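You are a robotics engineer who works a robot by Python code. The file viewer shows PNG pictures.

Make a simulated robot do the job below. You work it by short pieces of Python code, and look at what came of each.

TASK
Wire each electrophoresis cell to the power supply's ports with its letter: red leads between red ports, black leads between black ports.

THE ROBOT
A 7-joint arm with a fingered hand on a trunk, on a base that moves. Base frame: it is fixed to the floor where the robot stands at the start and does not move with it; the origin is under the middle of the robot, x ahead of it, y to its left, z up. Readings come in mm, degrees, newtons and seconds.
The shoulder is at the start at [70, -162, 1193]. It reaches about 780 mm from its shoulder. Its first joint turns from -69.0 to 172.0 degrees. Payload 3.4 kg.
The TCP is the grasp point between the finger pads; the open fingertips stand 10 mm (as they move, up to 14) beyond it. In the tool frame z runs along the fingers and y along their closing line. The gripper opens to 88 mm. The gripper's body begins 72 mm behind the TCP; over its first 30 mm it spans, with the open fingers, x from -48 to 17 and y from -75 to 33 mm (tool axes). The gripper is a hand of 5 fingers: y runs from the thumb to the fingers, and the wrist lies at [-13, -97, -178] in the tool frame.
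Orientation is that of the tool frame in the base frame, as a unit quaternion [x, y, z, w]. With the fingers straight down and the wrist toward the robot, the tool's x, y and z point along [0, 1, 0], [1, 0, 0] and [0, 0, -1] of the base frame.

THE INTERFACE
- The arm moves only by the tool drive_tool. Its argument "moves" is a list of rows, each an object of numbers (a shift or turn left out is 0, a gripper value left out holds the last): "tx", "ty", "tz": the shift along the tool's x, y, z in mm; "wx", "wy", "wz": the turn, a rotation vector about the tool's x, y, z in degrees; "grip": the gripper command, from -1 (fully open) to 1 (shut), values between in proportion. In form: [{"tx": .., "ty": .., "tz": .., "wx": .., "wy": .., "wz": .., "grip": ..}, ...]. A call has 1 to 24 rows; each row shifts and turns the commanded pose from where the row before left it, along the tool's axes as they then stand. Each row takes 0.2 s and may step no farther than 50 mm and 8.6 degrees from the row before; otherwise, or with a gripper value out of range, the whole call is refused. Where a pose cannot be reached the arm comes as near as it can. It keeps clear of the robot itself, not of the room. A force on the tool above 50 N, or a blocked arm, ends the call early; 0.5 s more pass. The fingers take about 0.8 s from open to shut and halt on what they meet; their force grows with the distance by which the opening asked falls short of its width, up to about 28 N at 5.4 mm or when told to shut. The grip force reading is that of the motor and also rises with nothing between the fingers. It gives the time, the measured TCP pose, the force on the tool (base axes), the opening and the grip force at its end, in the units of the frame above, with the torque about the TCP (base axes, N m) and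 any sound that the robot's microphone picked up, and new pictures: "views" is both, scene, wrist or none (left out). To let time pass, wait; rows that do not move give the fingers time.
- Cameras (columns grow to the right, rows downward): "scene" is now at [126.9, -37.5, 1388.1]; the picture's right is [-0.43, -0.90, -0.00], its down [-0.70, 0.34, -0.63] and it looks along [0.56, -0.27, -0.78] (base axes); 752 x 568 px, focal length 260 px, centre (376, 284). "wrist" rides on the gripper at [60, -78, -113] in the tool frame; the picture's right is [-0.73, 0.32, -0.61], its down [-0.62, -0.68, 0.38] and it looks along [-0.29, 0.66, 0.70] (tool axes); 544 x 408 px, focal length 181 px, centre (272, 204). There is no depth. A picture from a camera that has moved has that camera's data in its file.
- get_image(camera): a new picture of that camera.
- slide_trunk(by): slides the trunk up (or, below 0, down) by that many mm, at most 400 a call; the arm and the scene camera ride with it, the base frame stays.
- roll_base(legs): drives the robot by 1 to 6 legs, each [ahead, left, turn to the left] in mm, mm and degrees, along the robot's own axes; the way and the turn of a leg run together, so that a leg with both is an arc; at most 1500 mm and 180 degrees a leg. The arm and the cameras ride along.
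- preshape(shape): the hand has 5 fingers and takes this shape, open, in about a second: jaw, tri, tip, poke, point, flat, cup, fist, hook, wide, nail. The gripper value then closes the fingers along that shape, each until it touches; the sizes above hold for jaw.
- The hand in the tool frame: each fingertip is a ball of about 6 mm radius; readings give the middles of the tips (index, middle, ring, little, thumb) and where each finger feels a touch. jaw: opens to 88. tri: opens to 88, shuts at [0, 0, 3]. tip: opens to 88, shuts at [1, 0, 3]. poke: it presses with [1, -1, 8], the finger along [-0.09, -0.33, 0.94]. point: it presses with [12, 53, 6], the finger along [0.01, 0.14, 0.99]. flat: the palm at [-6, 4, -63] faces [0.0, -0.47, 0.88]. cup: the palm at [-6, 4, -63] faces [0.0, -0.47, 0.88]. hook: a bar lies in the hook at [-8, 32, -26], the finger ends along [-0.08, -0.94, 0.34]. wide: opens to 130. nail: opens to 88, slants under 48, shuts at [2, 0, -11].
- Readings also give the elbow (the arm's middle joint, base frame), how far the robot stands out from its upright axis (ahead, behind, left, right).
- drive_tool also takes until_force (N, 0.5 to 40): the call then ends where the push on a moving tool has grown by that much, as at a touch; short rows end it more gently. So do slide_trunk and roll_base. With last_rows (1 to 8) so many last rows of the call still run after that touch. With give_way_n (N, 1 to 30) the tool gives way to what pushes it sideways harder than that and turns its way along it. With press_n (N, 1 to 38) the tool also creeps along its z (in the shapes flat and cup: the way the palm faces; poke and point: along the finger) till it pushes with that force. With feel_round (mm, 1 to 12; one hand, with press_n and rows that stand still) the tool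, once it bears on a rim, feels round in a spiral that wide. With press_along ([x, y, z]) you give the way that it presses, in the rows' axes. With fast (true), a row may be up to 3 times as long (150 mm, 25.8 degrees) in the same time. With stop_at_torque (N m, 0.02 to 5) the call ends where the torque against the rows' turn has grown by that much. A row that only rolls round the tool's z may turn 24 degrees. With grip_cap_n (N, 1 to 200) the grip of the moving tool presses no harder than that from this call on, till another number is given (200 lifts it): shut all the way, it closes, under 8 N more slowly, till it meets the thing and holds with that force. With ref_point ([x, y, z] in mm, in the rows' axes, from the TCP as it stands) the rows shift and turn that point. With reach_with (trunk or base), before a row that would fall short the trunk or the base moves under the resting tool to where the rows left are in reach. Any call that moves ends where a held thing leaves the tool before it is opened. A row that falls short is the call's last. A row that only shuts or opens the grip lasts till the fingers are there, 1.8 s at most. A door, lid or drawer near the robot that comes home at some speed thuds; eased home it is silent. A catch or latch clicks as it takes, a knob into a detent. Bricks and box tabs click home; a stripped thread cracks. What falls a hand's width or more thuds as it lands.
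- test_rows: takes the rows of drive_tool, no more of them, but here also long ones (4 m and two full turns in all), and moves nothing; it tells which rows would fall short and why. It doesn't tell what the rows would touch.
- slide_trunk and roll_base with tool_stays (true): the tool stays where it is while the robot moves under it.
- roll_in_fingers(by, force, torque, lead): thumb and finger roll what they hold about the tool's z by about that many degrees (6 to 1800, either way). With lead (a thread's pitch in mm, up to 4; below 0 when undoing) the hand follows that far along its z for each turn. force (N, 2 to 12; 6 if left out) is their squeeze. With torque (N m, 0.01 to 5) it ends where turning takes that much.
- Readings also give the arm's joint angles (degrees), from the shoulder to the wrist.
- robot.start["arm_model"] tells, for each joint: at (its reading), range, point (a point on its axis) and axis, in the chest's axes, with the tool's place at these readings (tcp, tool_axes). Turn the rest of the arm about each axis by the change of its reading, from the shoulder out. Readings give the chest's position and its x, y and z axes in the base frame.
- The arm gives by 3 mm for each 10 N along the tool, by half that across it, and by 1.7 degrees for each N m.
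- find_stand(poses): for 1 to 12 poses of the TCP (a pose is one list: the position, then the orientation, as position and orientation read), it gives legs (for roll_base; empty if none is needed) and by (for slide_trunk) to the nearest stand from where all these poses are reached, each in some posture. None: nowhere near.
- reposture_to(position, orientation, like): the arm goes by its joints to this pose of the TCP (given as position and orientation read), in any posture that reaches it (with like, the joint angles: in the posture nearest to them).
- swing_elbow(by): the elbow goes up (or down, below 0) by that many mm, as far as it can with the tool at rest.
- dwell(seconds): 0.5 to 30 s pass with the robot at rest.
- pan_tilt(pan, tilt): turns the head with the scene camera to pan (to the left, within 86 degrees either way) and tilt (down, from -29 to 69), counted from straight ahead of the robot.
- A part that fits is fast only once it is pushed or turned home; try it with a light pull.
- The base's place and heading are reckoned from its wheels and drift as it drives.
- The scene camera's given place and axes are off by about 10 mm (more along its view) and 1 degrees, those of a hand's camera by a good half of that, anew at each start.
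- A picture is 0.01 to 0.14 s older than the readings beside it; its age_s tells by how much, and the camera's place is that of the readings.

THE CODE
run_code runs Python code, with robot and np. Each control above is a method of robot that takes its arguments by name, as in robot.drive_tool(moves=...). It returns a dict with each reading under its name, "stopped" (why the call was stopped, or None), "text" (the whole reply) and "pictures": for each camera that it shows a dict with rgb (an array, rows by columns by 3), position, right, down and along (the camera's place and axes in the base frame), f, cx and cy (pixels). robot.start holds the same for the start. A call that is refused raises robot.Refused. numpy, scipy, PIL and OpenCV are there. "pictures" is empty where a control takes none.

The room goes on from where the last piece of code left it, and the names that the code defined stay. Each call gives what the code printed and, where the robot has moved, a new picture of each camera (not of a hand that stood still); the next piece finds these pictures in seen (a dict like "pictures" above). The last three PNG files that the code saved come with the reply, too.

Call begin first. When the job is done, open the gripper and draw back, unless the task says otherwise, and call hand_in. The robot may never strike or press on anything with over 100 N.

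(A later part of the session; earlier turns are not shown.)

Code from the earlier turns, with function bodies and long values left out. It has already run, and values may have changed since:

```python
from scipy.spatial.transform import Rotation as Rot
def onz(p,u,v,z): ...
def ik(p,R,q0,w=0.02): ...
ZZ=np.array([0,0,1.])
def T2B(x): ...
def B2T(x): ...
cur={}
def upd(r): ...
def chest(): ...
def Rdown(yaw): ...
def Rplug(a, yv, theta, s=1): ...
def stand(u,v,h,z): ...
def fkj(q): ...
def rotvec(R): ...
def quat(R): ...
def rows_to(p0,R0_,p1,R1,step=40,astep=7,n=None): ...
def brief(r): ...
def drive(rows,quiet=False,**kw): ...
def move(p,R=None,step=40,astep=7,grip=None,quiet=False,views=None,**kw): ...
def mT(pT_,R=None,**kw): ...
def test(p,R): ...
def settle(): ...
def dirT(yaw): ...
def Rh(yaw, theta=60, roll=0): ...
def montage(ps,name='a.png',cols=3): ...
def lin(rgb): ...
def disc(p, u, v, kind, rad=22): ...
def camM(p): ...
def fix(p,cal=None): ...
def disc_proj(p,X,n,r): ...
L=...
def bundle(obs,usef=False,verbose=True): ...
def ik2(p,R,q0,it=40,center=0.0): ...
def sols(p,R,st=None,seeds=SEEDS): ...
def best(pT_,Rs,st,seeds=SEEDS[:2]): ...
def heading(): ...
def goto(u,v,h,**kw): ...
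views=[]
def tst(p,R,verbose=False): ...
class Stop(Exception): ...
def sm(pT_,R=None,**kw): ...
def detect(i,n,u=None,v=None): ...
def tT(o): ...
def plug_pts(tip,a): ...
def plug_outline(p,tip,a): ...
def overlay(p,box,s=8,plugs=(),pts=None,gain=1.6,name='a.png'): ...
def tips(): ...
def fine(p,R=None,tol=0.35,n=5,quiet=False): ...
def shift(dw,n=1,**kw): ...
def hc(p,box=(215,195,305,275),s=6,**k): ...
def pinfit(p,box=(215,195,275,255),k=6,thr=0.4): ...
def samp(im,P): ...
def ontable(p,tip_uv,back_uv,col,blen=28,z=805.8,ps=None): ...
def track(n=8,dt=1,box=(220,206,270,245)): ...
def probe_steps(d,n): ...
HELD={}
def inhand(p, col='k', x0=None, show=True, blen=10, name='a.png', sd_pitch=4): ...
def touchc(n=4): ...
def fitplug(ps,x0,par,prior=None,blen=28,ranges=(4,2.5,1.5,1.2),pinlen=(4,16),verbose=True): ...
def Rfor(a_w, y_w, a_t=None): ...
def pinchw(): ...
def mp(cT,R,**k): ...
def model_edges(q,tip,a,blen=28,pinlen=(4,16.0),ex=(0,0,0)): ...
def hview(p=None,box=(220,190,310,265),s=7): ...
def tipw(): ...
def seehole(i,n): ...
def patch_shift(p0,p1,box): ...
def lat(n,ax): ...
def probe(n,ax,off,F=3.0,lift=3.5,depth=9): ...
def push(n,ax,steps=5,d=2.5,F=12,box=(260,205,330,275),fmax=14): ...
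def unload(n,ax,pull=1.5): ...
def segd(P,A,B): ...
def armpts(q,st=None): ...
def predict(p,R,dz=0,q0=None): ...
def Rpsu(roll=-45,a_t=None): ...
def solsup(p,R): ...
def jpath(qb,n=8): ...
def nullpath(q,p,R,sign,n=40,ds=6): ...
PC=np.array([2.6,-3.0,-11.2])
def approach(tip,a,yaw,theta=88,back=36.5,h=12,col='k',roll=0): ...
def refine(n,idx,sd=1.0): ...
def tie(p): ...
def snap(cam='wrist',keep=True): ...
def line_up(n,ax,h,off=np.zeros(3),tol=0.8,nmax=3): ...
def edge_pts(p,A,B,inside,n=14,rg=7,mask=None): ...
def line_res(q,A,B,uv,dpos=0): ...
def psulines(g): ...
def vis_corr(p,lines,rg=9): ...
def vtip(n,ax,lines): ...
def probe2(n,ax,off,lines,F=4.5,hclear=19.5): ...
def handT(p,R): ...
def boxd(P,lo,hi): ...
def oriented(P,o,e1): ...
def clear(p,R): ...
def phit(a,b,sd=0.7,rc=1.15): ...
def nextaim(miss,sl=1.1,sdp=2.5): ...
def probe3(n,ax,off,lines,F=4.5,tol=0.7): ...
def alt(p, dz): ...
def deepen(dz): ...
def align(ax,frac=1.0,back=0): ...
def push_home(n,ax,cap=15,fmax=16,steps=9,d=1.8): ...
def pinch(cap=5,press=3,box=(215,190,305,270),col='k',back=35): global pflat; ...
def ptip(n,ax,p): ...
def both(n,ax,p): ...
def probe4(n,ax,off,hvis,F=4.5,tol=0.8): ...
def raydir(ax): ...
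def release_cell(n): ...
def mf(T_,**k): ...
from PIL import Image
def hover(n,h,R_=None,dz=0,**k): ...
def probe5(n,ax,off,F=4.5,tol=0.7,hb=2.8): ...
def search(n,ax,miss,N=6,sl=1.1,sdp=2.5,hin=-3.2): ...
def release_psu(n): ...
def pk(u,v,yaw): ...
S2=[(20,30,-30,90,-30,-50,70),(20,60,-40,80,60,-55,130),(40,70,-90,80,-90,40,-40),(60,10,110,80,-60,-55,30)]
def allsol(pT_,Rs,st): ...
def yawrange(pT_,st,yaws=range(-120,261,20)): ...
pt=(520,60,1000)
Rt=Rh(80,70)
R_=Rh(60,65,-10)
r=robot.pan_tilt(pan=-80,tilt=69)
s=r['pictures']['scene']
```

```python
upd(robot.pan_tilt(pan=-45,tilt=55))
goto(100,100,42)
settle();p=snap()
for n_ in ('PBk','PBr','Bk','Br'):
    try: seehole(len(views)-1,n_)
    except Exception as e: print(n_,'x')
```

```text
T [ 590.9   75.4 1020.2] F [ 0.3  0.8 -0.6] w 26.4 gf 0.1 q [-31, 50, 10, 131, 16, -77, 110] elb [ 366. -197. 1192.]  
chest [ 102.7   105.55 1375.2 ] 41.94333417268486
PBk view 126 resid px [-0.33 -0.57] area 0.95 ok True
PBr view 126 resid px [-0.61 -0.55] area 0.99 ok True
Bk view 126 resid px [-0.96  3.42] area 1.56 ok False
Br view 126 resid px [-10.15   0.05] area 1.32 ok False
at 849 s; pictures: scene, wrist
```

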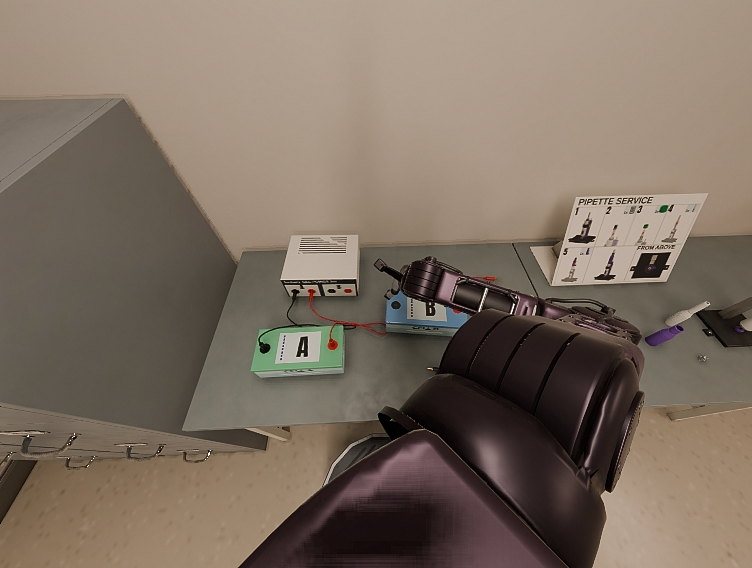

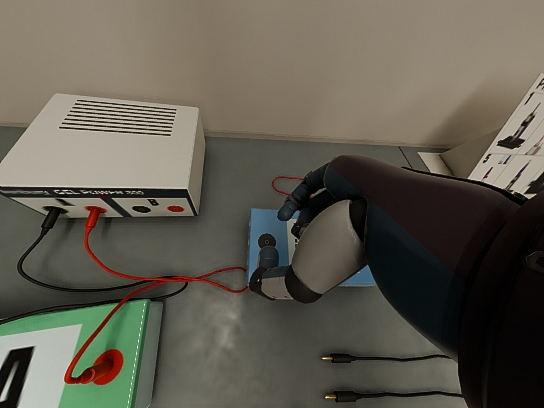

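```python
q=fix(p)
print(B2T(onz(q,322,358,805.6)),B2T(onz(q,357,358.5,805.6)),B2T(onz(q,324,397,805.6)),B2T(onz(q,362,396.5,805.6)))
for pT_,R_ in [((520,0,960),Rh(75,75,-5)),((455,-55,900),Rh(80,80))]:
    print(predict(T2B(pT_),R_)[:3],clear(T2B(pT_),R_));sm(pT_,R_,grip=0.5);settle();p=snap()
    for n_ in ('PBk','PBr','Bk','Br'):
        try: seehole(len(views)-1,n_)
        except Exception as e: print(n_,'x')
overlay(p,(170,180,330,320),6,[(T2B((457,-28,805.6)),dirT(80)),(T2B((413,-20,805.6)),dirT(81))],gain=1.8)
```

```text
[458.66 -27.08 805.6 ] [447.4  -86.07 805.6 ] [415.74 -17.62 805.6 ] [404.28 -76.88 805.6 ]
(array([-56.,  48.,  13., 130.,   3., -57., 101.]), np.float64(0.0), array([ 305., -245., 1238.])) {}
T [522.3   0.  959.9] F [-0.5  0.9  0.5] w 22.9 gf 0.0 q [-55, 47, 13, 130, 3, -58, 99] elb [ 302. -241. 1233.]  
   err [ 2.3  0.  -0.1] [-0.2 -0.  -0.2]
PBk view 127 resid px [ 0.54 -1.78] area 0.97 ok True
PBr view 127 resid px [ 0.32 -1.63] area 0.96 ok True
Bk view 127 resid px [-0.99 -1.94] area 1.0 ok True
Br view 127 resid px [-1.07 -7.05] area 0.13 ok False
(array([-63.,  34.,   8., 121., -19., -42.,  98.]), np.float64(0.0), array([ 220., -242., 1233.])) {}
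T [453.6 -55.6 899.9] F [-0.3 -0.   0.3] w 22.9 gf 0.1 q [-63, 34, 8, 120, -20, -42, 100] elb [ 224. -241. 1236.]  
   err [-1.4 -0.6 -0.1] [ 0.1 -0.   0.2]
PBk view 128 resid px [ 0.05 -1.58] area 0.94 ok False
PBr view 128 resid px [-0.44 -2.07] area 0.97 ok True
Bk view 128 resid px [-1.59 -2.74] area 1.02 ok True
Br view 128 resid px [-1.66 -3.29] area 2.04 ok False
at 852 s; pictures: scene, wrist, a.png
```

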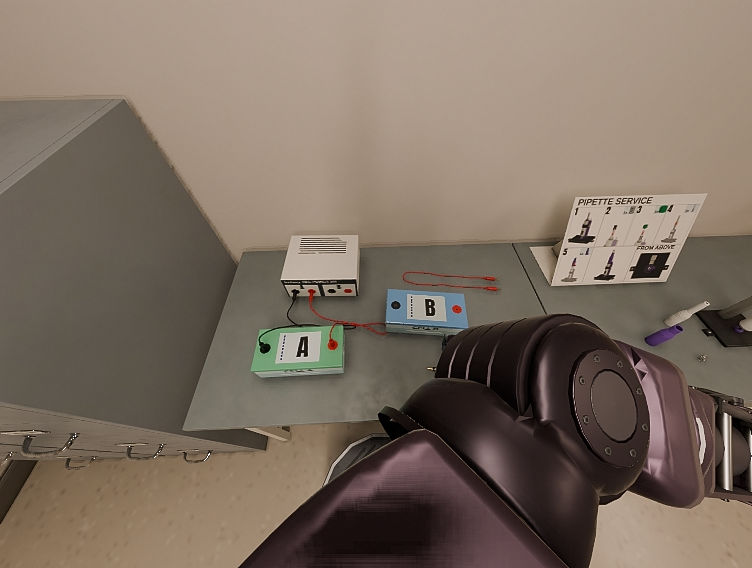

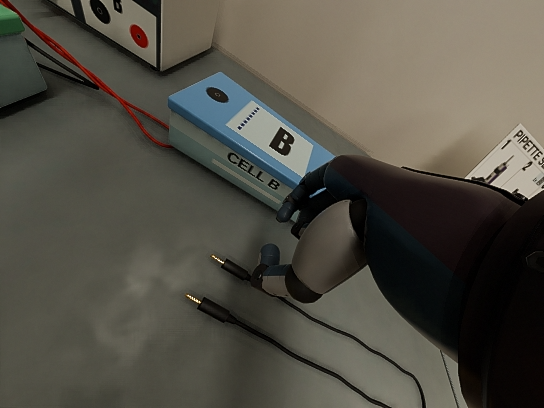

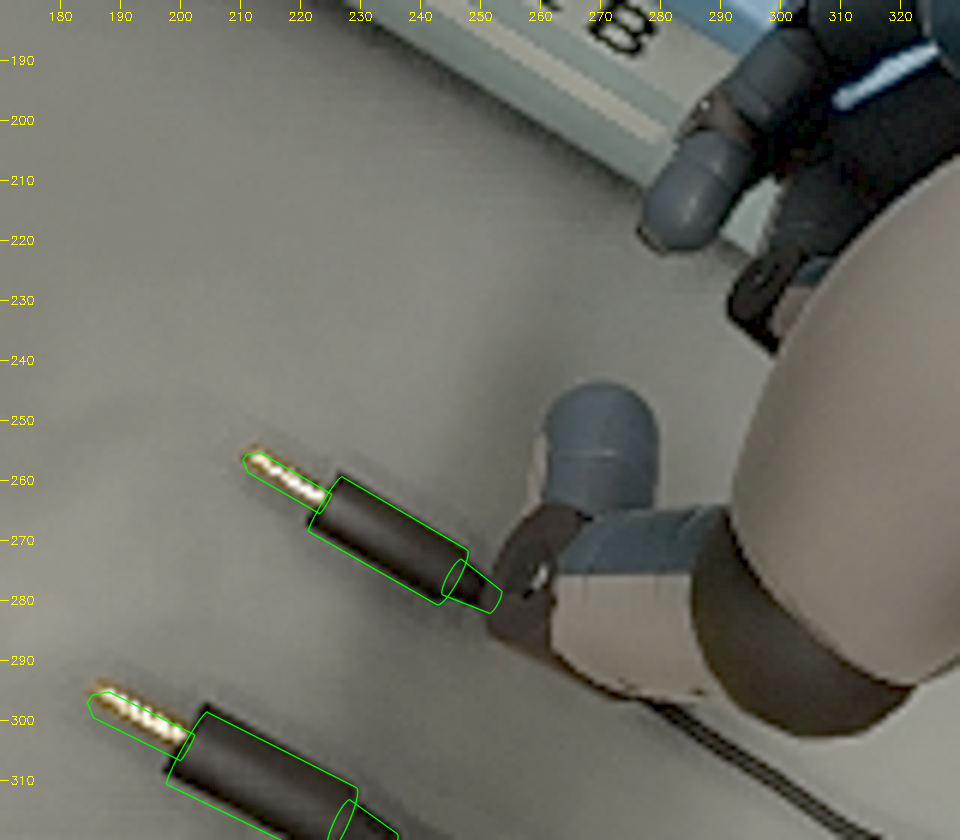

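```python
tI,aI,yI=ontable(p,(210.5,255.5),(251,279),'k',z=805.6,blen=12)
Rp=Rh(yI,88);tg=tI-aI*36.5-Rp@PC;print(clear(tg,Rp),predict(tg,Rp)[:3])
tg,Rp=approach(tI,aI,yI,col='k')
```

```text
fit med px 0.1 n [34] dims [ 0.09  0.46 -0.12]
plug tip [457.95 -27.65] yaw 79.3
{'table': (-3, 0)} (array([-46.,  28.,  -2.,  96., -30., -39.,  99.]), np.float64(0.0), array([ 227., -192., 1163.]))
fit med px 0.1 n [34] dims [ 0.13  0.07 -0.39]
plug tip [457.29 -27.62] yaw 79.0
T [452.2 -68.4 805.3] F [ 1.  -0.2  0. ] w 22.9 gf 0.2 q [-48, 28, -1, 99, -28, -40, 98] elb [ 221. -198. 1170.]  
   err [-0.8 -2.1 -1. ] [ 0.3 -0.2  0. ]
fit med px 0.09 n [34] dims [ 0.1   0.27 -0.55]
plug tip [457.01 -28.68] yaw 79.7
T [452.6 -66.  806.1] F [0.7 1.2 0.1] w 22.9 gf 0.1 q [-48, 29, -1, 100, -27, -41, 97] elb [ 224. -199. 1172.]  
   err [-0.1  1.3 -0.2] [0.  0.1 0.1]
plug at pinch, tool frame [  1.48  -2.63 -11.23] [2.6, 17.4, -10.7] [2.1, -18.1, -11.5]
at 857 s; pictures: scene, wrist, a.png
```

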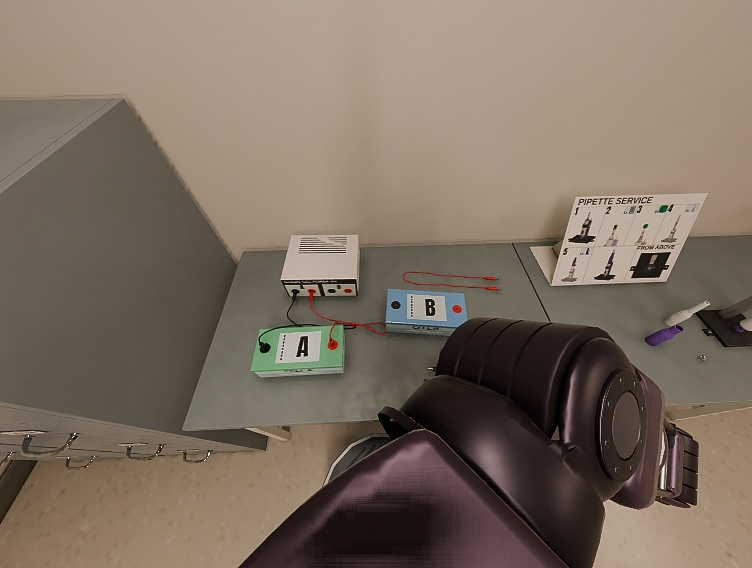

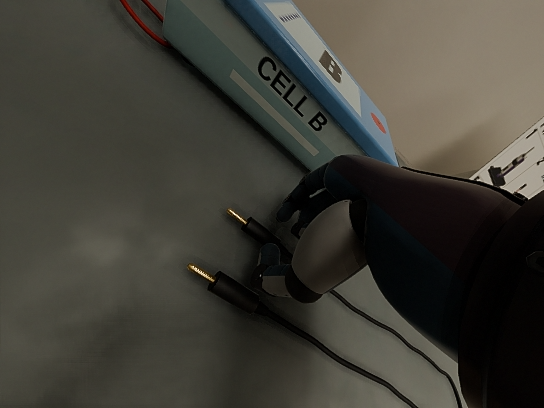

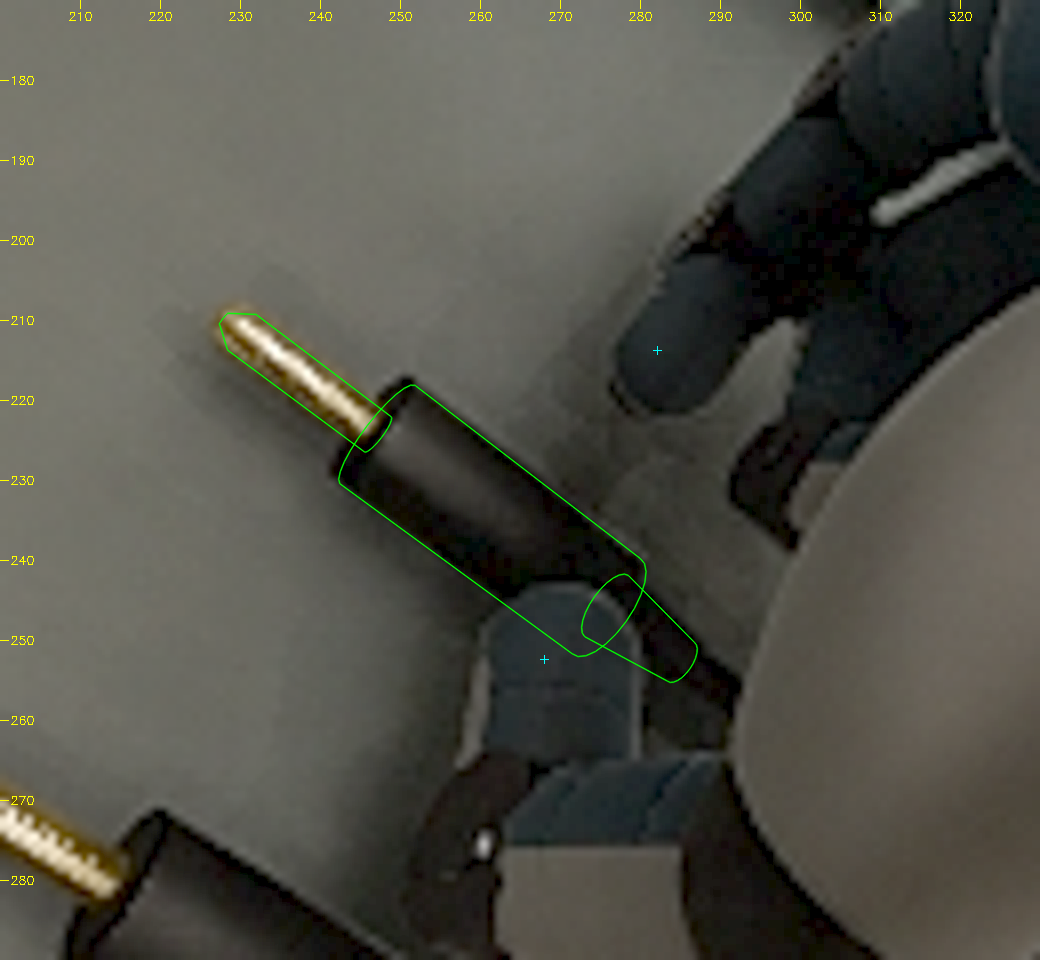

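```python
pinch(press=3.5,col='k')
```

```text
down [451.87 -66.42 795.9 ] stopped in row 13: t [[5.3, 12.7, -5.1], None, None, None, None]
T [451.8 -66.5 795.9] F [-0.   0.7  2.7] w 22.6 gf 0.0 q [-46, 27, -2, 97, -29, -39, 98] elb [ 222. -189. 1163.]  ['touch: [[5.2, 14.9, -5.0], -, -, -, -]']
T [451.9 -66.6 795.4] F [0.5 0.1 3.2] w 8.1 gf 5.8 q [-46, 27, -1, 96, -29, -39, 98] elb [ 222. -189. 1163.]  ['touch: [[3.6, 6.9, -7.7], -, -, -, [2.4, -7.5, -11.5]]']
[1.8, 7.9, -10.8] [2.0, -11.5, -11.9]
T [449.3 -66.3 806.3] F [ 0.  -0.3 -0.1] w 6.9 gf 10.1 q [-48, 28, -1, 100, -28, -41, 97] elb [ 222. -196. 1168.]  ['touch: [[2.5, 4.3, -9.9], -, -, -, [1.6, -6.8, -10.9]]']
pinch point [  2.65  -1.99 -10.34]
   held [ -3.2 -11.2  37.6   3.8  -0.1] tip [40.2 -3.3 -8.7] touch [3.6, 4.1, -9.8] [2.0, -8.5, -10.9] w 6.4
at 866 s; pictures: scene, wrist, a.png
```

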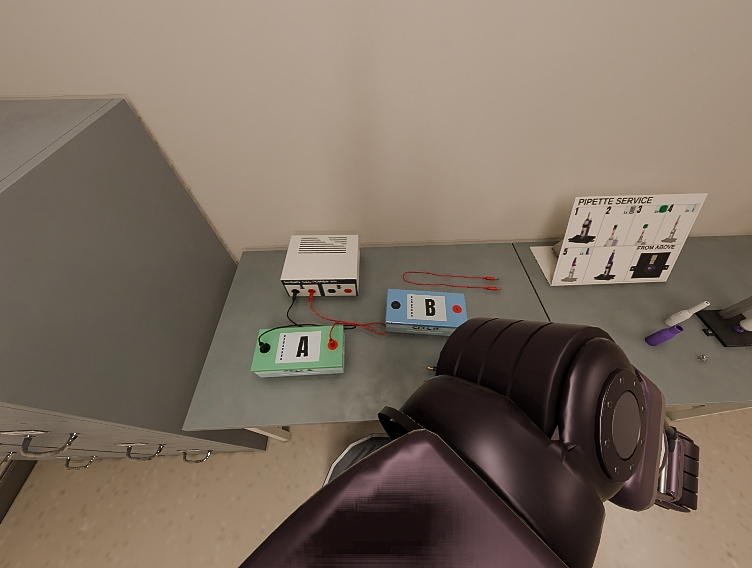

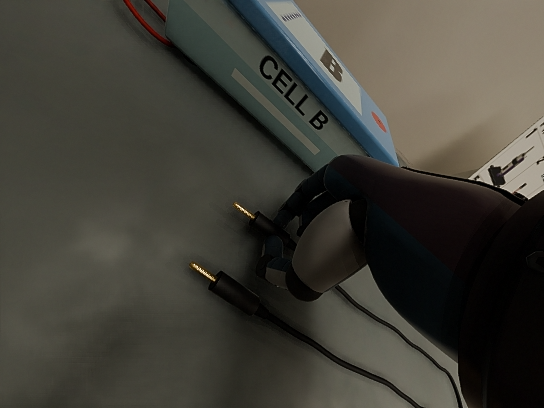

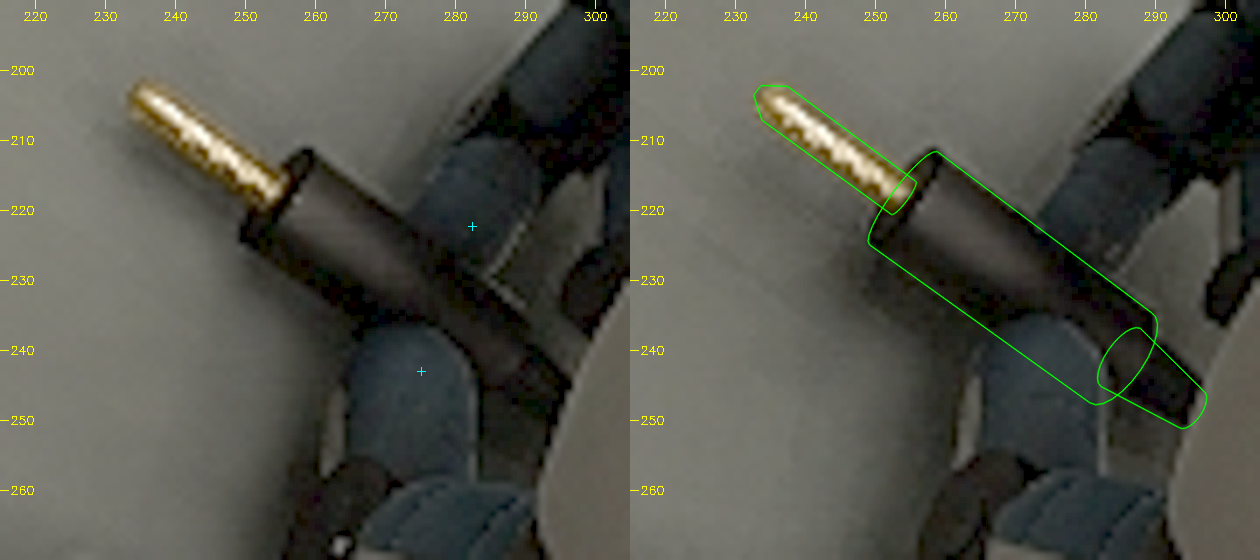

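```python
sm(B2T(cur['p'])+[0,10,70],step=15,astep=4);hview()
from scipy.spatial.transform import Slerp
n='Bk';ax=-ZZ
def plan(cT1,R1,N=6,q=None,dz=0):
    c0=B2T(cur['p']+cur['R']@HELD['c']);sl=Slerp([0,1],Rot.from_matrix(np.stack([cur['R'],R1])));q=np.array(cur['joint angles']) if q is None else q;out=[]
    for t in np.linspace(0,1,N+1)[1:]:
        R_=sl(t).as_matrix();c_=c0+(np.array(cT1)-c0)*t;p_=T2B(c_)-R_@HELD['c'];o=predict(p_,R_,dz,q);q=o[0];print(c_.round(0),o[:4],clear(p_,R_));out.append((c_,R_))
    return out
for y in (70,90):
    W=plan((560,30,1000),Rfor(-ZZ,dirT(y)))
    R_=W[-1][1];p_=L[n]+ax*19-R_@HELD['tip'];print('end',predict(p_,R_,0,predict(T2B(W[-1][0]),R_)[0])[:4],clear(p_,R_))
    for s_ in sols(p_,R_,None,S2):print('  ',s_)
```

```text
T [450.2 -56.  875.5] F [ 0.5 -0.4  0.8] w 6.4 gf 10.5 q [-56, 33, 3, 118, -21, -52, 93] elb [ 226. -225. 1205.]  ['touch: [[2.0, 4.4, -10.3], -, -, -, [2.2, -7.8, -10.9]]']
   err [ 1.1  0.3 -0.8] [-0.   0.2  0. ]
   held [ -3.2 -11.5  37.3   4.4   0.4] tip [39.9 -3.  -8.6] touch [2.0, 4.4, -10.3] [2.2, -7.8, -10.9] w 6.4
[467. -40. 905.] (array([-52.,  33.,  -3., 121., -33., -62.,  84.]), np.float64(0.0), array([ 236., -220., 1191.]), array([ 348.,  -25., 1056.])) {}
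[486. -26. 924.] (array([-48.,  35.,  -9., 121., -45., -68.,  74.]), np.float64(0.0), array([ 252., -213., 1180.]), array([ 344.,   -2., 1053.])) {}
[504. -12. 943.] (array([-44.,  37., -15., 120., -56., -72.,  63.]), np.float64(0.0), array([ 270., -207., 1172.]), array([ 342.,   11., 1045.])) {}
[523.   2. 962.] (array([-40.,  40., -20., 118., -66., -73.,  53.]), np.float64(0.0), array([ 290., -204., 1171.]), array([ 346.,   15., 1037.])) {}
[541.  16. 981.] (array([-38.,  44., -24., 115., -73., -71.,  44.]), np.float64(0.0), array([ 313., -205., 1176.]), array([ 355.,    9., 1031.])) {}
[ 560.   30. 1000.] (array([-36.,  50., -26., 113., -79., -68.,  35.]), np.float64(0.0), array([ 339., -208., 1189.]), array([ 372.,   -2., 1029.])) {}
end (array([-13.,  39., -35.,  76., -88., -59.,  54.]), np.float64(0.0), array([ 360., -130., 1125.]), array([443.,  16., 923.])) {'table': (26, 19), 'cellB': (4, 3)}
   (29.0, array([-17.,  34., -25.,  76., -96., -52.,  55.]), array([ 335., -127., 1115.]))
   (25.0, array([ -20.,   17.,    3.,   76.,   53.,   33., -114.]), array([ 268.,  -91., 1087.]))
   (8.0, array([-15.,  -0.,  29.,  76., -10.,  25., -72.]), array([ 227.,  -17., 1069.]))
   (-0.0, array([-12.,  -6.,  40.,  76., 146., -28., 125.]), array([ 223.,   14., 1066.]))
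[467. -40. 905.] (array([-54.,  32.,  -2., 120., -38., -57.,  86.]), np.float64(0.0), array([ 228., -222., 1195.]), array([ 342.,  -34., 1052.])) {}
[486. -26. 924.] (array([-51.,  34.,  -7., 119., -54., -59.,  78.]), np.float64(0.0), array([ 238., -219., 1189.]), array([ 335.,  -22., 1044.])) {}
[504. -12. 943.] (array([-49.,  37., -11., 117., -68., -59.,  72.]), np.float64(0.0), array([ 255., -219., 1188.]), array([ 335.,  -22., 1035.])) {}
[523.   2. 962.] (array([-48.,  41., -14., 114., -80., -58.,  66.]), np.float64(0.0), array([ 279., -223., 1194.]), array([ 344.,  -31., 1027.])) {}
[541.  16. 981.] (array([-47.,  47., -16., 111., -91., -56.,  61.]), np.float64(0.0), array([ 308., -228., 1206.]), array([ 364.,  -47., 1024.])) {}
[ 560.   30. 1000.] (array([ -46.,   55.,  -17.,  109., -100.,  -53.,   56.]), np.float64(0.0), array([ 343., -231., 1225.]), array([ 394.,  -65., 1029.])) {}
end (array([ -17.,   44.,  -32.,   70., -115.,  -51.,   79.]), np.float64(0.0), array([ 367., -151., 1143.]), array([465., -46., 923.])) {'table': (26, 19), 'cellB': (4, 3)}
   (37.0, array([-21.,  37., -18.,  70.,  50.,  44., -95.]), array([ 337., -147., 1129.]))
   (29.0, array([ -16.,   45.,  -34.,   70., -113.,  -52.,   78.]), array([ 371., -150., 1145.]))
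   (15.0, array([-17.,   7.,  32.,  70., 140., -40., 139.]), array([ 251.,  -54., 1075.]))
   (2.0, array([ 168.,  132.,  135.,   70., -105.,  -57.,   76.]), array([ 390., -148., 1153.]))
at 867 s; pictures: scene, wrist
```

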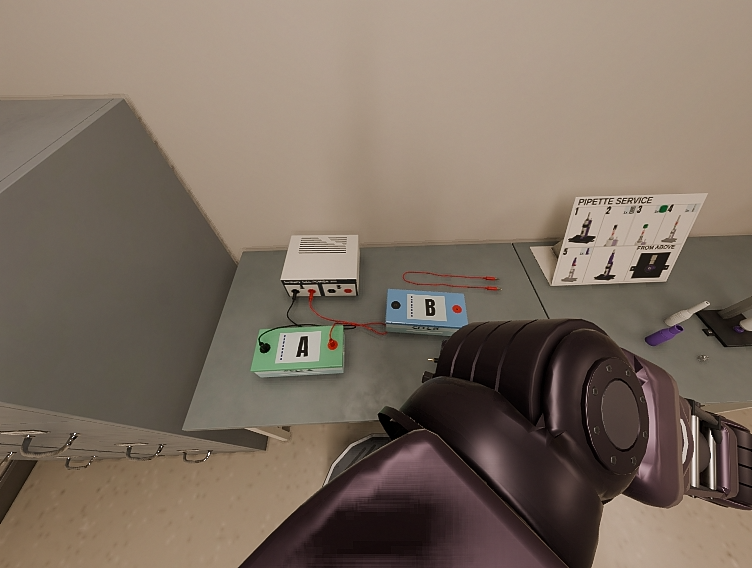

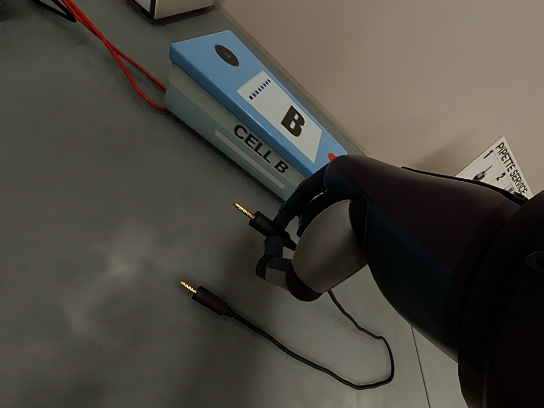

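```python
W=plan((560,25,985),Rfor(-ZZ,dirT(80)),N=4);ims=[]
for c_,R_ in W:
    mp(c_,R_,step=15,astep=4,quiet=True);ims.append(hview(s=5))
def hoverc(n,h,y=80,**k):
    R_=Rfor(-ZZ,dirT(y));p_=L[n]+ZZ*h-R_@HELD['tip'];print(clear(p_,R_),predict(p_,R_)[:3])
    return sm(B2T(p_),R_,step=15,astep=4,**k)
hoverc(n,70);settle();ims.append(hview(s=5));i0=len(views)-1;seehole(i0,n)
montage(ims,cols=3)
```

```text
[477. -34. 911.] (array([-51.,  33.,  -6., 120., -43., -61.,  81.]), np.float64(0.0), array([ 238., -218., 1187.]), array([ 342.,  -20., 1048.])) {}
[504. -14. 935.] (array([-46.,  37., -14., 117., -63., -65.,  69.]), np.float64(0.0), array([ 262., -212., 1179.]), array([ 338.,   -8., 1033.])) {}
[532.   5. 960.] (array([-43.,  43., -20., 112., -78., -64.,  58.]), np.float64(0.0), array([ 296., -213., 1183.]), array([ 349.,  -16., 1018.])) {}
[560.  25. 985.] (array([-40.,  52., -24., 108., -90., -60.,  47.]), np.float64(0.0), array([ 339., -218., 1202.]), array([ 380.,  -39., 1014.])) {}
   held [ -3.3 -11.2  37.1   3.5   1.6] tip [39.7 -2.3 -9. ] touch [3.0, 4.2, -9.8] [1.7, -8.6, -11.4] w 6.3
   held [-2.7 -9.8 37.3  3.   1.9] tip [39.9 -1.4 -7.8] touch [4.5, 4.3, -10.1] [2.7, -8.2, -11.3] w 5.8
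   held [ -3.6 -10.5  37.8  -0.    1.6] tip [ 40.5  -2.5 -10.5] touch [4.6, 3.5, -10.1] [3.9, -8.0, -11.3] w 5.8
   held [ -3.3 -10.3  38.4  -1.8   0.3] tip [ 41.1  -3.1 -11.5] touch [4.3, 4.1, -9.9] [3.9, -8.5, -10.7] w 5.8
{'cellB': (50, 19)} (array([-27.,  49., -22.,  96., -94., -53.,  50.]), np.float64(0.0), array([ 357., -186., 1173.]))
T [640.9  48.8 988.9] F [ 0.2  0.5 -0.5] w 5.8 gf 10.0 q [-28, 48, -22, 96, -94, -53, 50] elb [ 354. -186. 1172.]  ['touch: [[4.0, 3.8, -10.3], -, -, -, [4.6, -7.9, -11.3]]']
   err [0.3 0.  1.4] [ 0.3  0.2 -0.2]
   held [ -4.1 -10.9  39.4  -3.2   6.6] tip [ 41.8   0.5 -13.1] touch [4.0, 4.4, -9.5] [4.3, -8.6, -10.7] w 5.8
Bk view 139 resid px [8.13 0.65] area 0.91 ok True
at 880 s; pictures: scene, wrist, a.png
```

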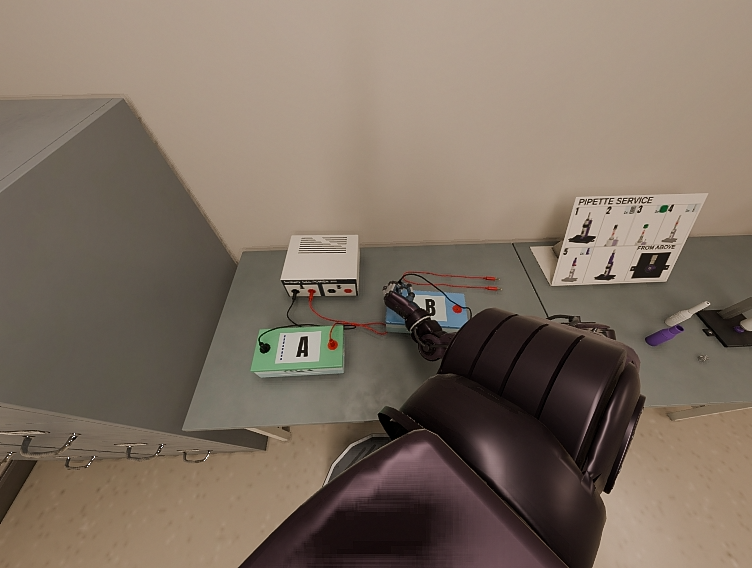

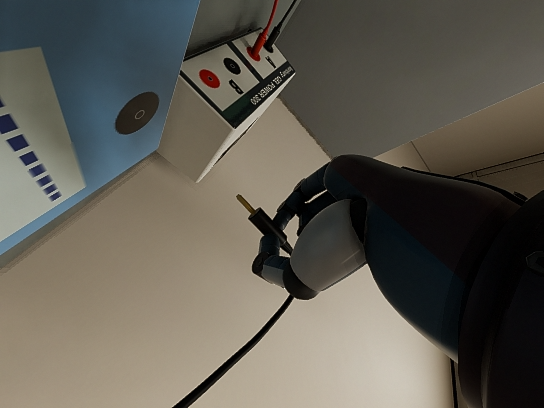

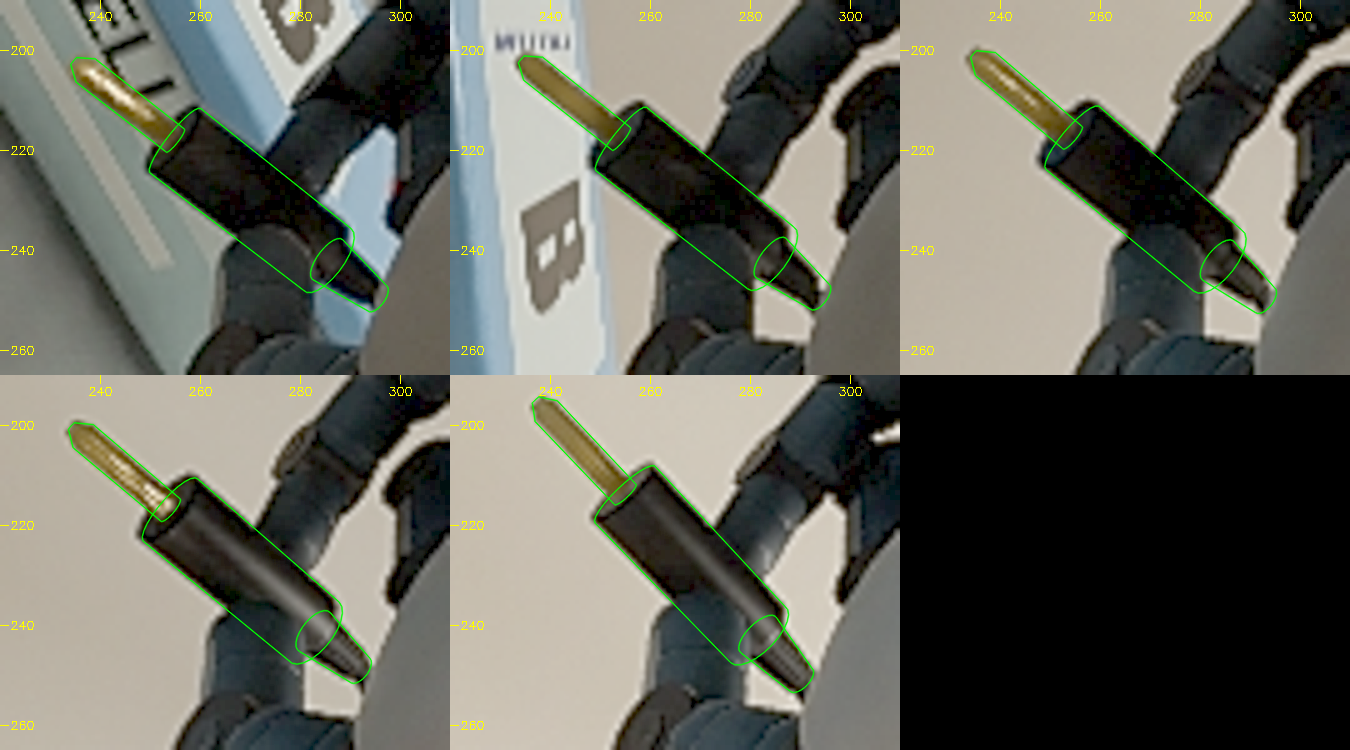

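```python
L0=dict((k,v.copy()) for k,v in L.items())
hoverc(n,62,y=70);settle();ims=[hview(s=5)];seehole(len(views)-1,n)
hoverc(n,55,y=80);settle();ims.append(hview(s=5));seehole(len(views)-1,n)
refine(n,[127,128,139,140,141],sd=6);print(B2T(L[n]))
for i in [123,124,125,127,128,139,140,141]: seehole(i,n)
p=views[-1];overlay(p,(90,70,300,260),5,[(p['tp']+p['tR']@HELD['tip'],p['tR']@HELD['a'])],np.array([L[n]]),gain=1.8)
```

```text
{'cellB': (58, 19)} (array([-26.,  41., -19.,  98., -84., -53.,  30.]), np.float64(0.0), array([ 336., -168., 1146.]))
T [642.2  47.8 981.2] F [ 0.2 -0.4 -0.7] w 5.1 gf 10.4 q [-25, 42, -19, 98, -84, -54, 30] elb [ 338. -168. 1146.]  ['touch: [[3.1, 4.5, -9.4], -, -, -, [3.7, -7.9, -10.7]]']
   err [0.6 0.1 0.9] [ 0.1 -0.  -0.2]
   held [ -3.9 -10.7  38.7  -1.9   6.6] tip [ 41.1   0.6 -12. ] touch [2.4, 4.2, -10.4] [2.5, -7.5, -11.6] w 5.1
Bk view 140 resid px [5.05 0.57] area 0.94 ok True
{'cellB': (46, 19)} (array([-27.,  47., -22.,  95., -92., -50.,  43.]), np.float64(0.0), array([ 355., -183., 1168.]))
T [642.3  49.1 971.1] F [0.8 0.  1.3] w 5.1 gf 10.2 q [-26, 48, -23, 94, -92, -50, 44] elb [ 354. -180. 1171.]  ['touch: [[3.2, 4.0, -10.0], -, -, -, [2.8, -7.9, -11.8]]']
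   err [ 1.2 -0.4 -1.3] [-0.4 -0.1  0.4]
   held [ -3.2 -10.3  37.8   0.4   3.7] tip [ 40.3  -0.7 -10. ] touch [2.3, 4.1, -10.4] [2.3, -8.0, -10.2] w 5.6
Bk view 141 resid px [6.02 0.97] area 0.91 ok True
Bk 5 shift [0.7  2.6  1.67] resid mm [-0.7  0.3  0.3  0.2 -0.5  0.2  0.7  0.2 -0.3  0.1]
[630.66  49.85 877.81]
Bk view 123 resid px [0.15 0.48] area 0.99 ok True
Bk view 124 resid px [-0.41  0.65] area 1.0 ok True
Bk view 125 resid px [-1.23  0.87] area 1.01 ok True
Bk view 127 resid px [ 0.53 -0.22] area 0.99 ok True
Bk view 128 resid px [-0.23 -0.19] area 1.01 ok True
Bk view 139 resid px [ 0.86 -0.43] area 1.02 ok True
Bk view 140 resid px [-1.29 -0.42] area 1.03 ok True
Bk view 141 resid px [ 0.44 -0.2 ] area 1.01 ok True
at 883 s; pictures: scene, wrist, a.png
```

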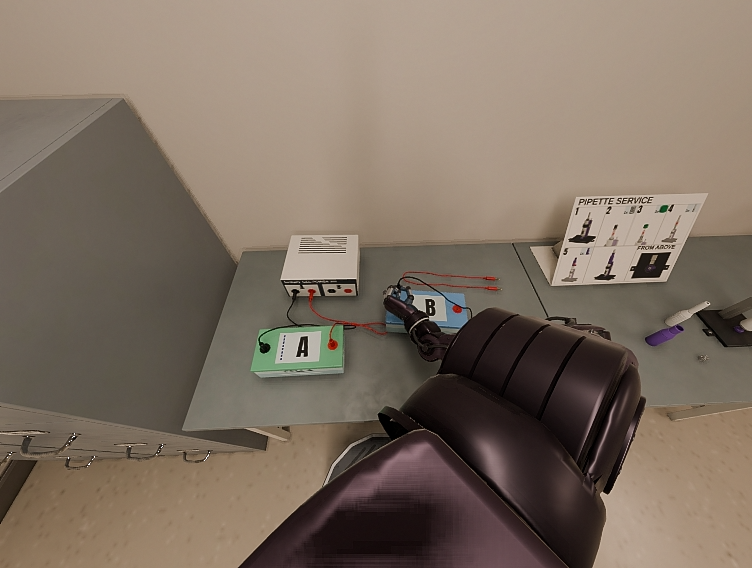

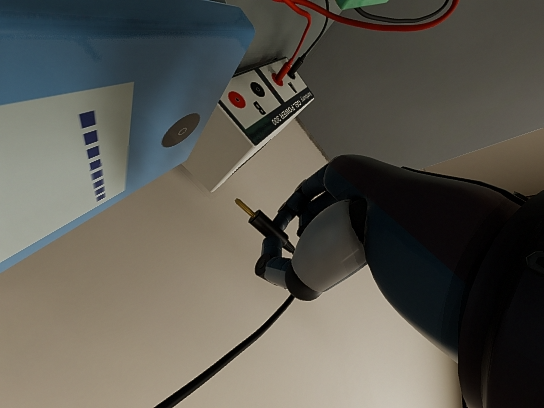

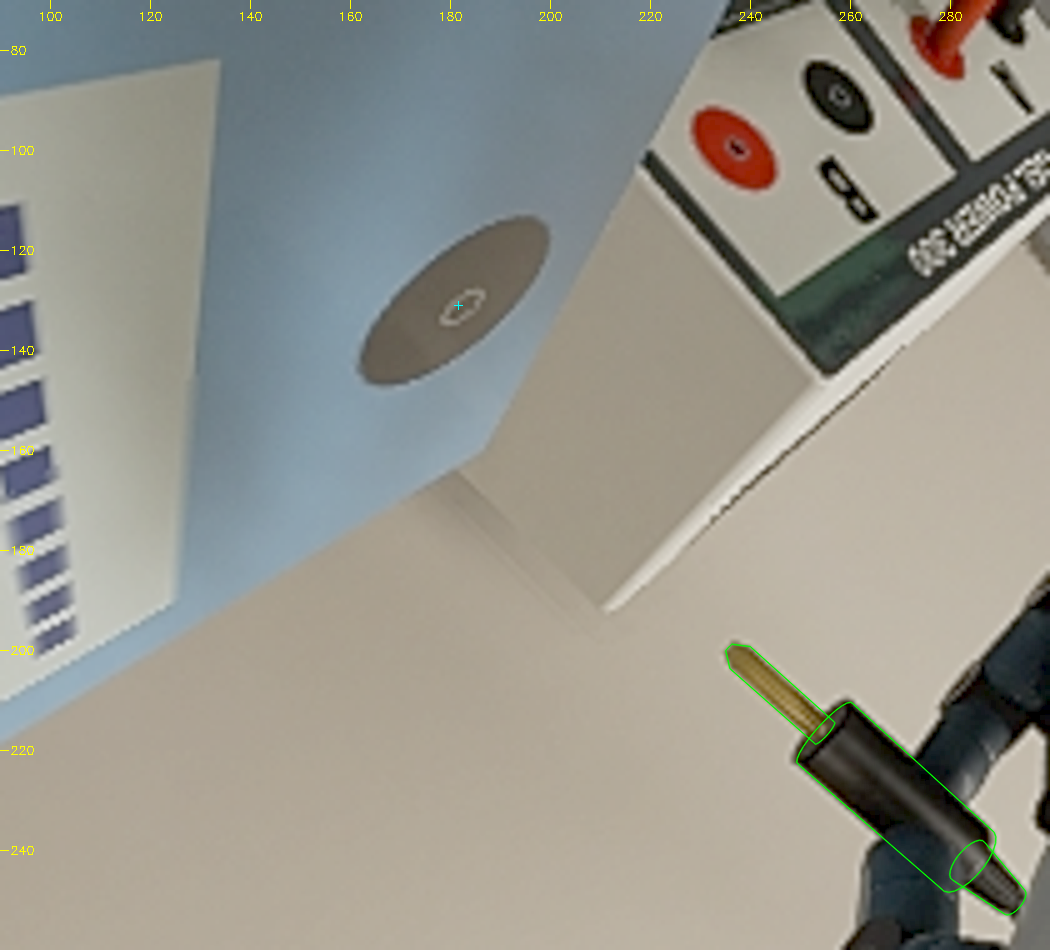

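```python
hoverc(n,44,y=80);settle();hview();seehole(len(views)-1,n)
hoverc(n,37,y=80);settle();hview();seehole(len(views)-1,n)
refine(n,[127,128,139,140,141,142,143],sd=1.5);print(B2T(L[n]))
hoverc(n,16,y=80);settle();hview()
h1,ims,e1=probe4(n,ax,np.zeros(3),hvis=14);montage(ims,cols=2)
```

```text
{'cellB': (43, 19)} (array([-25.,  47., -23.,  93., -92., -50.,  48.]), np.float64(0.0), array([ 355., -178., 1163.]))
T [639.2  51.8 962.1] F [ 0.7  1.  -0.6] w 5.6 gf 10.1 q [-25, 47, -23, 93, -93, -50, 48] elb [ 353. -176. 1162.]  ['touch: [[2.9, 4.3, -9.9], -, -, -, [2.1, -8.2, -11.0]]']
   err [-2.2  0.5  0.2] [ 0.3  0.1 -0. ]
   held [ -3.8 -10.9  37.8   1.2   3.8] tip [ 40.4  -1.3 -10.1] touch [2.0, 4.4, -9.3] [1.8, -7.7, -10.7] w 5.6
Bk view 142 resid px [-2.18 -1.22] area 1.07 ok True
{'cellB': (40, 19)} (array([-25.,  46., -24.,  92., -93., -49.,  49.]), np.float64(0.0), array([ 355., -175., 1160.]))
T [643.1  51.7 954.2] F [-0.2 -0.3  0.5] w 5.6 gf 10.2 q [-24, 46, -24, 91, -93, -49, 49] elb [ 356. -172. 1158.]  ['touch: [[2.7, 3.7, -9.6], -, -, -, [2.5, -7.9, -10.7]]']
   err [ 1.  -0.1 -0.6] [-0.2  0.1 -0.2]
   held [ -3.8 -10.9  37.9   1.3   3.7] tip [ 40.4  -1.3 -10. ] touch [3.2, 3.8, -10.1] [2.0, -7.6, -10.8] w 5.6
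Bk view 143 resid px [-2.2  -0.88] area 1.07 ok True
Bk 7 shift [ 0.65  0.15 -0.64] resid mm [-0.8  0.2  0.2  0.5 -0.9  0.1  0.4 -0.  -0.7 -0.1  0.8  0.5  0.8  0.3]
[631.31  50.   877.17]
{'cellB': (35, 19)} (array([-21.,  44., -26.,  85., -97., -50.,  53.]), np.float64(0.0), array([ 355., -162., 1148.]))
T [642.   53.1 933.1] F [-0.5  0.6 -0.1] w 6.0 gf 10.2 q [-21, 44, -26, 85, -97, -50, 53] elb [ 349. -160. 1144.]  ['touch: [[3.2, 4.2, -11.0], -, -, -, [1.8, -7.7, -10.9]]']
   err [-0.8  1.1 -0.1] [-0.3 -0.1  0. ]
   held [ -3.1 -10.   37.8   0.2   1.9] tip [40.4 -1.8 -9.9] touch [2.6, 3.8, -9.5] [2.3, -7.8, -10.6] w 6.1
 held [ -3.2 -10.2  37.9  -0.5   1.4] aim [0. 0. 0.] from [-0.1  0.6  0. ] at [ 0.9 -0.1  0. ] h -1.6 F [-0.4  0.3  2.6] stopped in row 8:  w 5.7
at 892 s; pictures: scene, wrist, a.png
```

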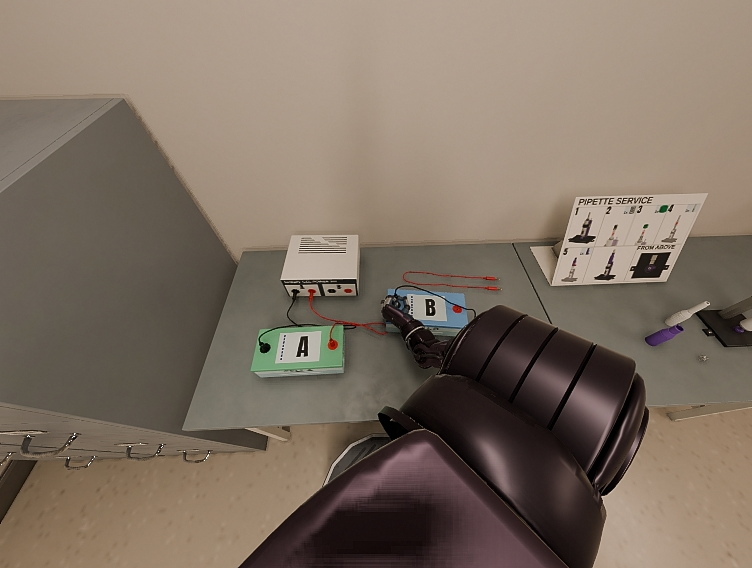

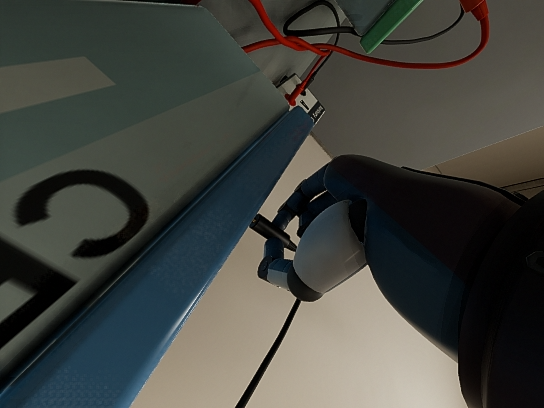

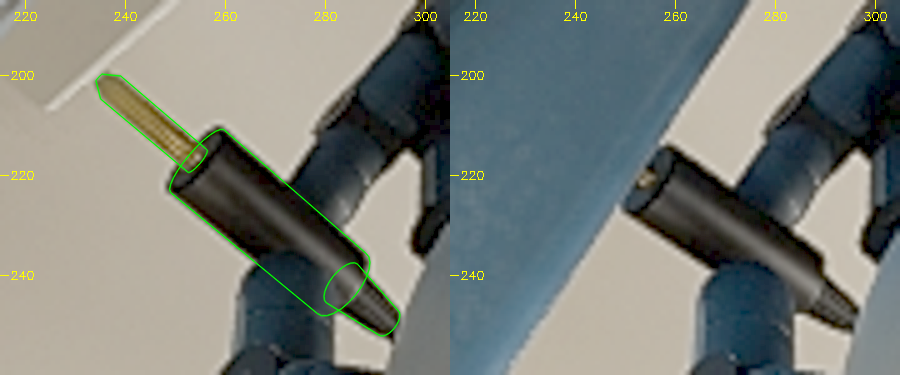

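```python
def search4(n,ax,miss,N=4,sl=1.1,sdp=2.5,hin=-3.8,hvis=14,F=4.0):
    ims=[]
    for i in range(N):
        rd=raydir(ax);sd_=np.cross(ax,rd)
        a,b=nextaim([(m@sd_,m@rd) for m in miss],sl,sdp)
        off=sd_*a+rd*b
        h1,im,at=probe4(n,ax,off,hvis,F=F);ims+=im
        if h1<hin: print('IN');break
        miss.append(0.4*off+0.6*at)
        if cur['width']<4.2: print('grip thin');break
    montage(ims,cols=4);return h1<hin
miss=[e1*0.6];print(B2T(raydir(ax)))
ok=search4(n,ax,miss,N=2)
```

```text
[0.89 0.45 0.  ]
 held [-3.9 -9.8 39.1 -3.5  2. ] aim [-1.6 -0.8  0. ] from [-0.7  1.1  0. ] at [-1.  -0.8  0. ] h -4.2 F [-0.3  0.3  3. ] stopped in row 9:  w 4.9
IN
at 902 s; pictures: scene, wrist, a.png
```

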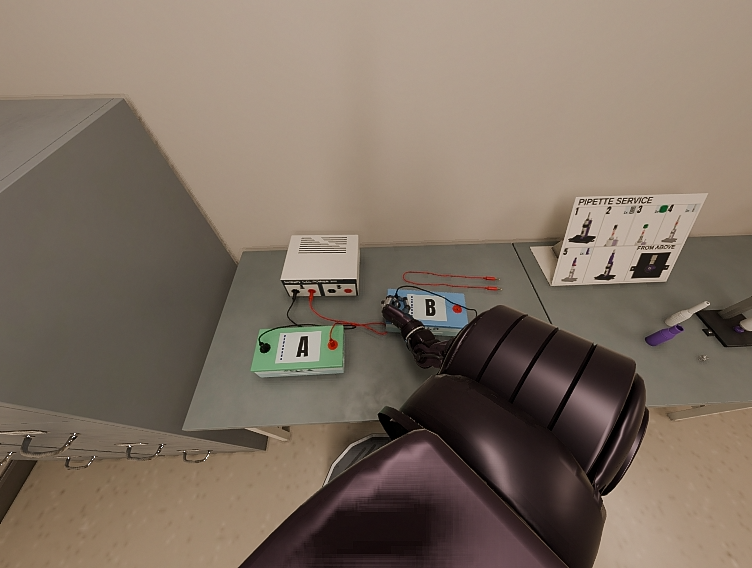

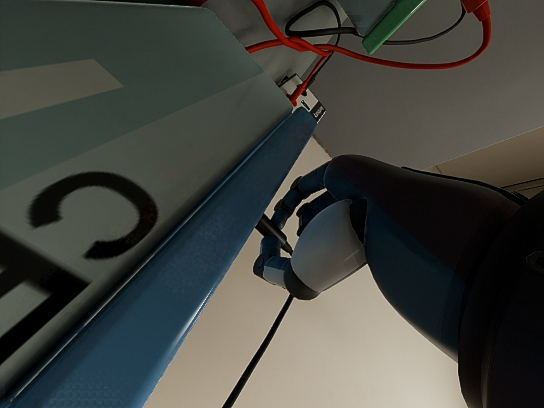

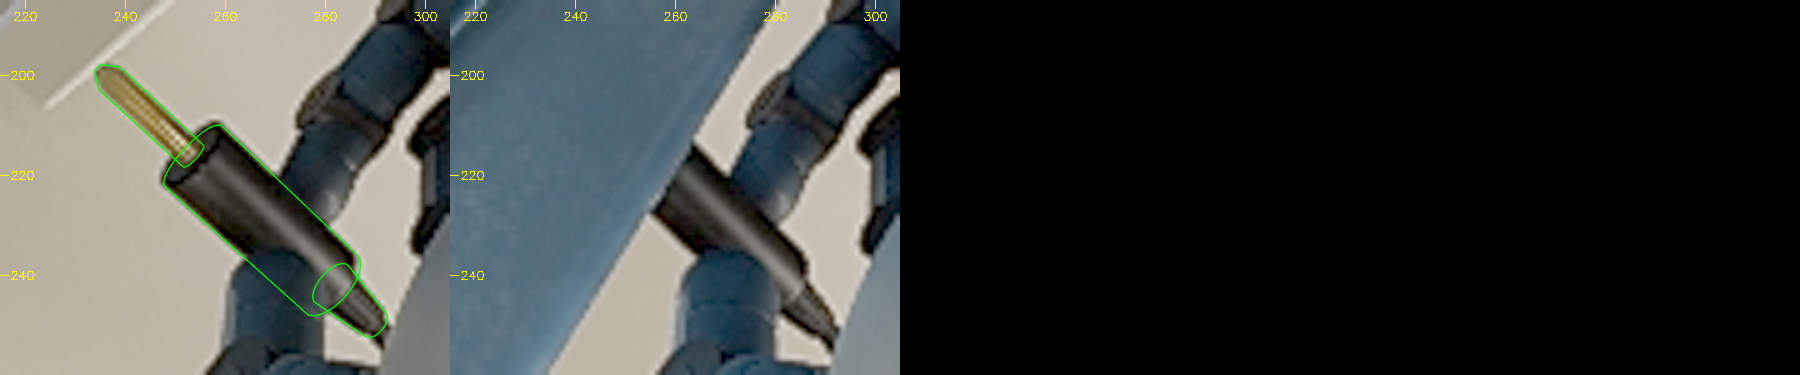

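```python
print(B2T(cur['R']@HELD['a']),cur['touch'])
align(ax,0.5,3);r=settle();print(B2T(r['mean force']))
push(n,ax,3,d=2.2,F=6,fmax=8,box=(245,195,315,265))
```

```text
[-0.09 -0.01 -1.  ] [[6.4, 4.1, -9.6], None, None, None, [3.9, -7.5, -10.6]]
turn [ 0.13 -2.34  0.82]
T [643.9  51.4 915.9] F [-0.  -0.   2.1] w 4.9 gf 10.1 q [-17, 41, -30, 76, -103, -54, 60] elb [ 352. -145. 1138.]  ['touch: [[4.8, 3.8, -9.7], -, -, -, [3.7, -7.7, -9.9]]']
[-0.06  0.29  1.45]
at [-1.3  0.1  0. ] h -5.0 F [-0.3  0.2  3.9] tq [ 0.01  0.04 -0.01]    w 4.9 10.4 [[4.2, 4.2, -9.9], None, None, None, [4.5, -8.4, -9.4]]
at [-0.3 -0.7  0. ] h -6.3 F [0.2 0.5 6.4] tq [0.05 0.1  0.04]    w 4.9 10.2 [[5.5, 3.5, -10.6], None, None, None, [3.3, -8.3, -10.2]]
at [-1.5 -0.5  0. ] h -6.5 F [-0.4  0.6  7.7] tq [ 0.01  0.04 -0.  ]    w 4.9 9.4 [[5.3, 4.0, -9.8], None, None, None, [2.5, -7.8, -9.6]]
at 908 s; pictures: scene, wrist, a.png
```

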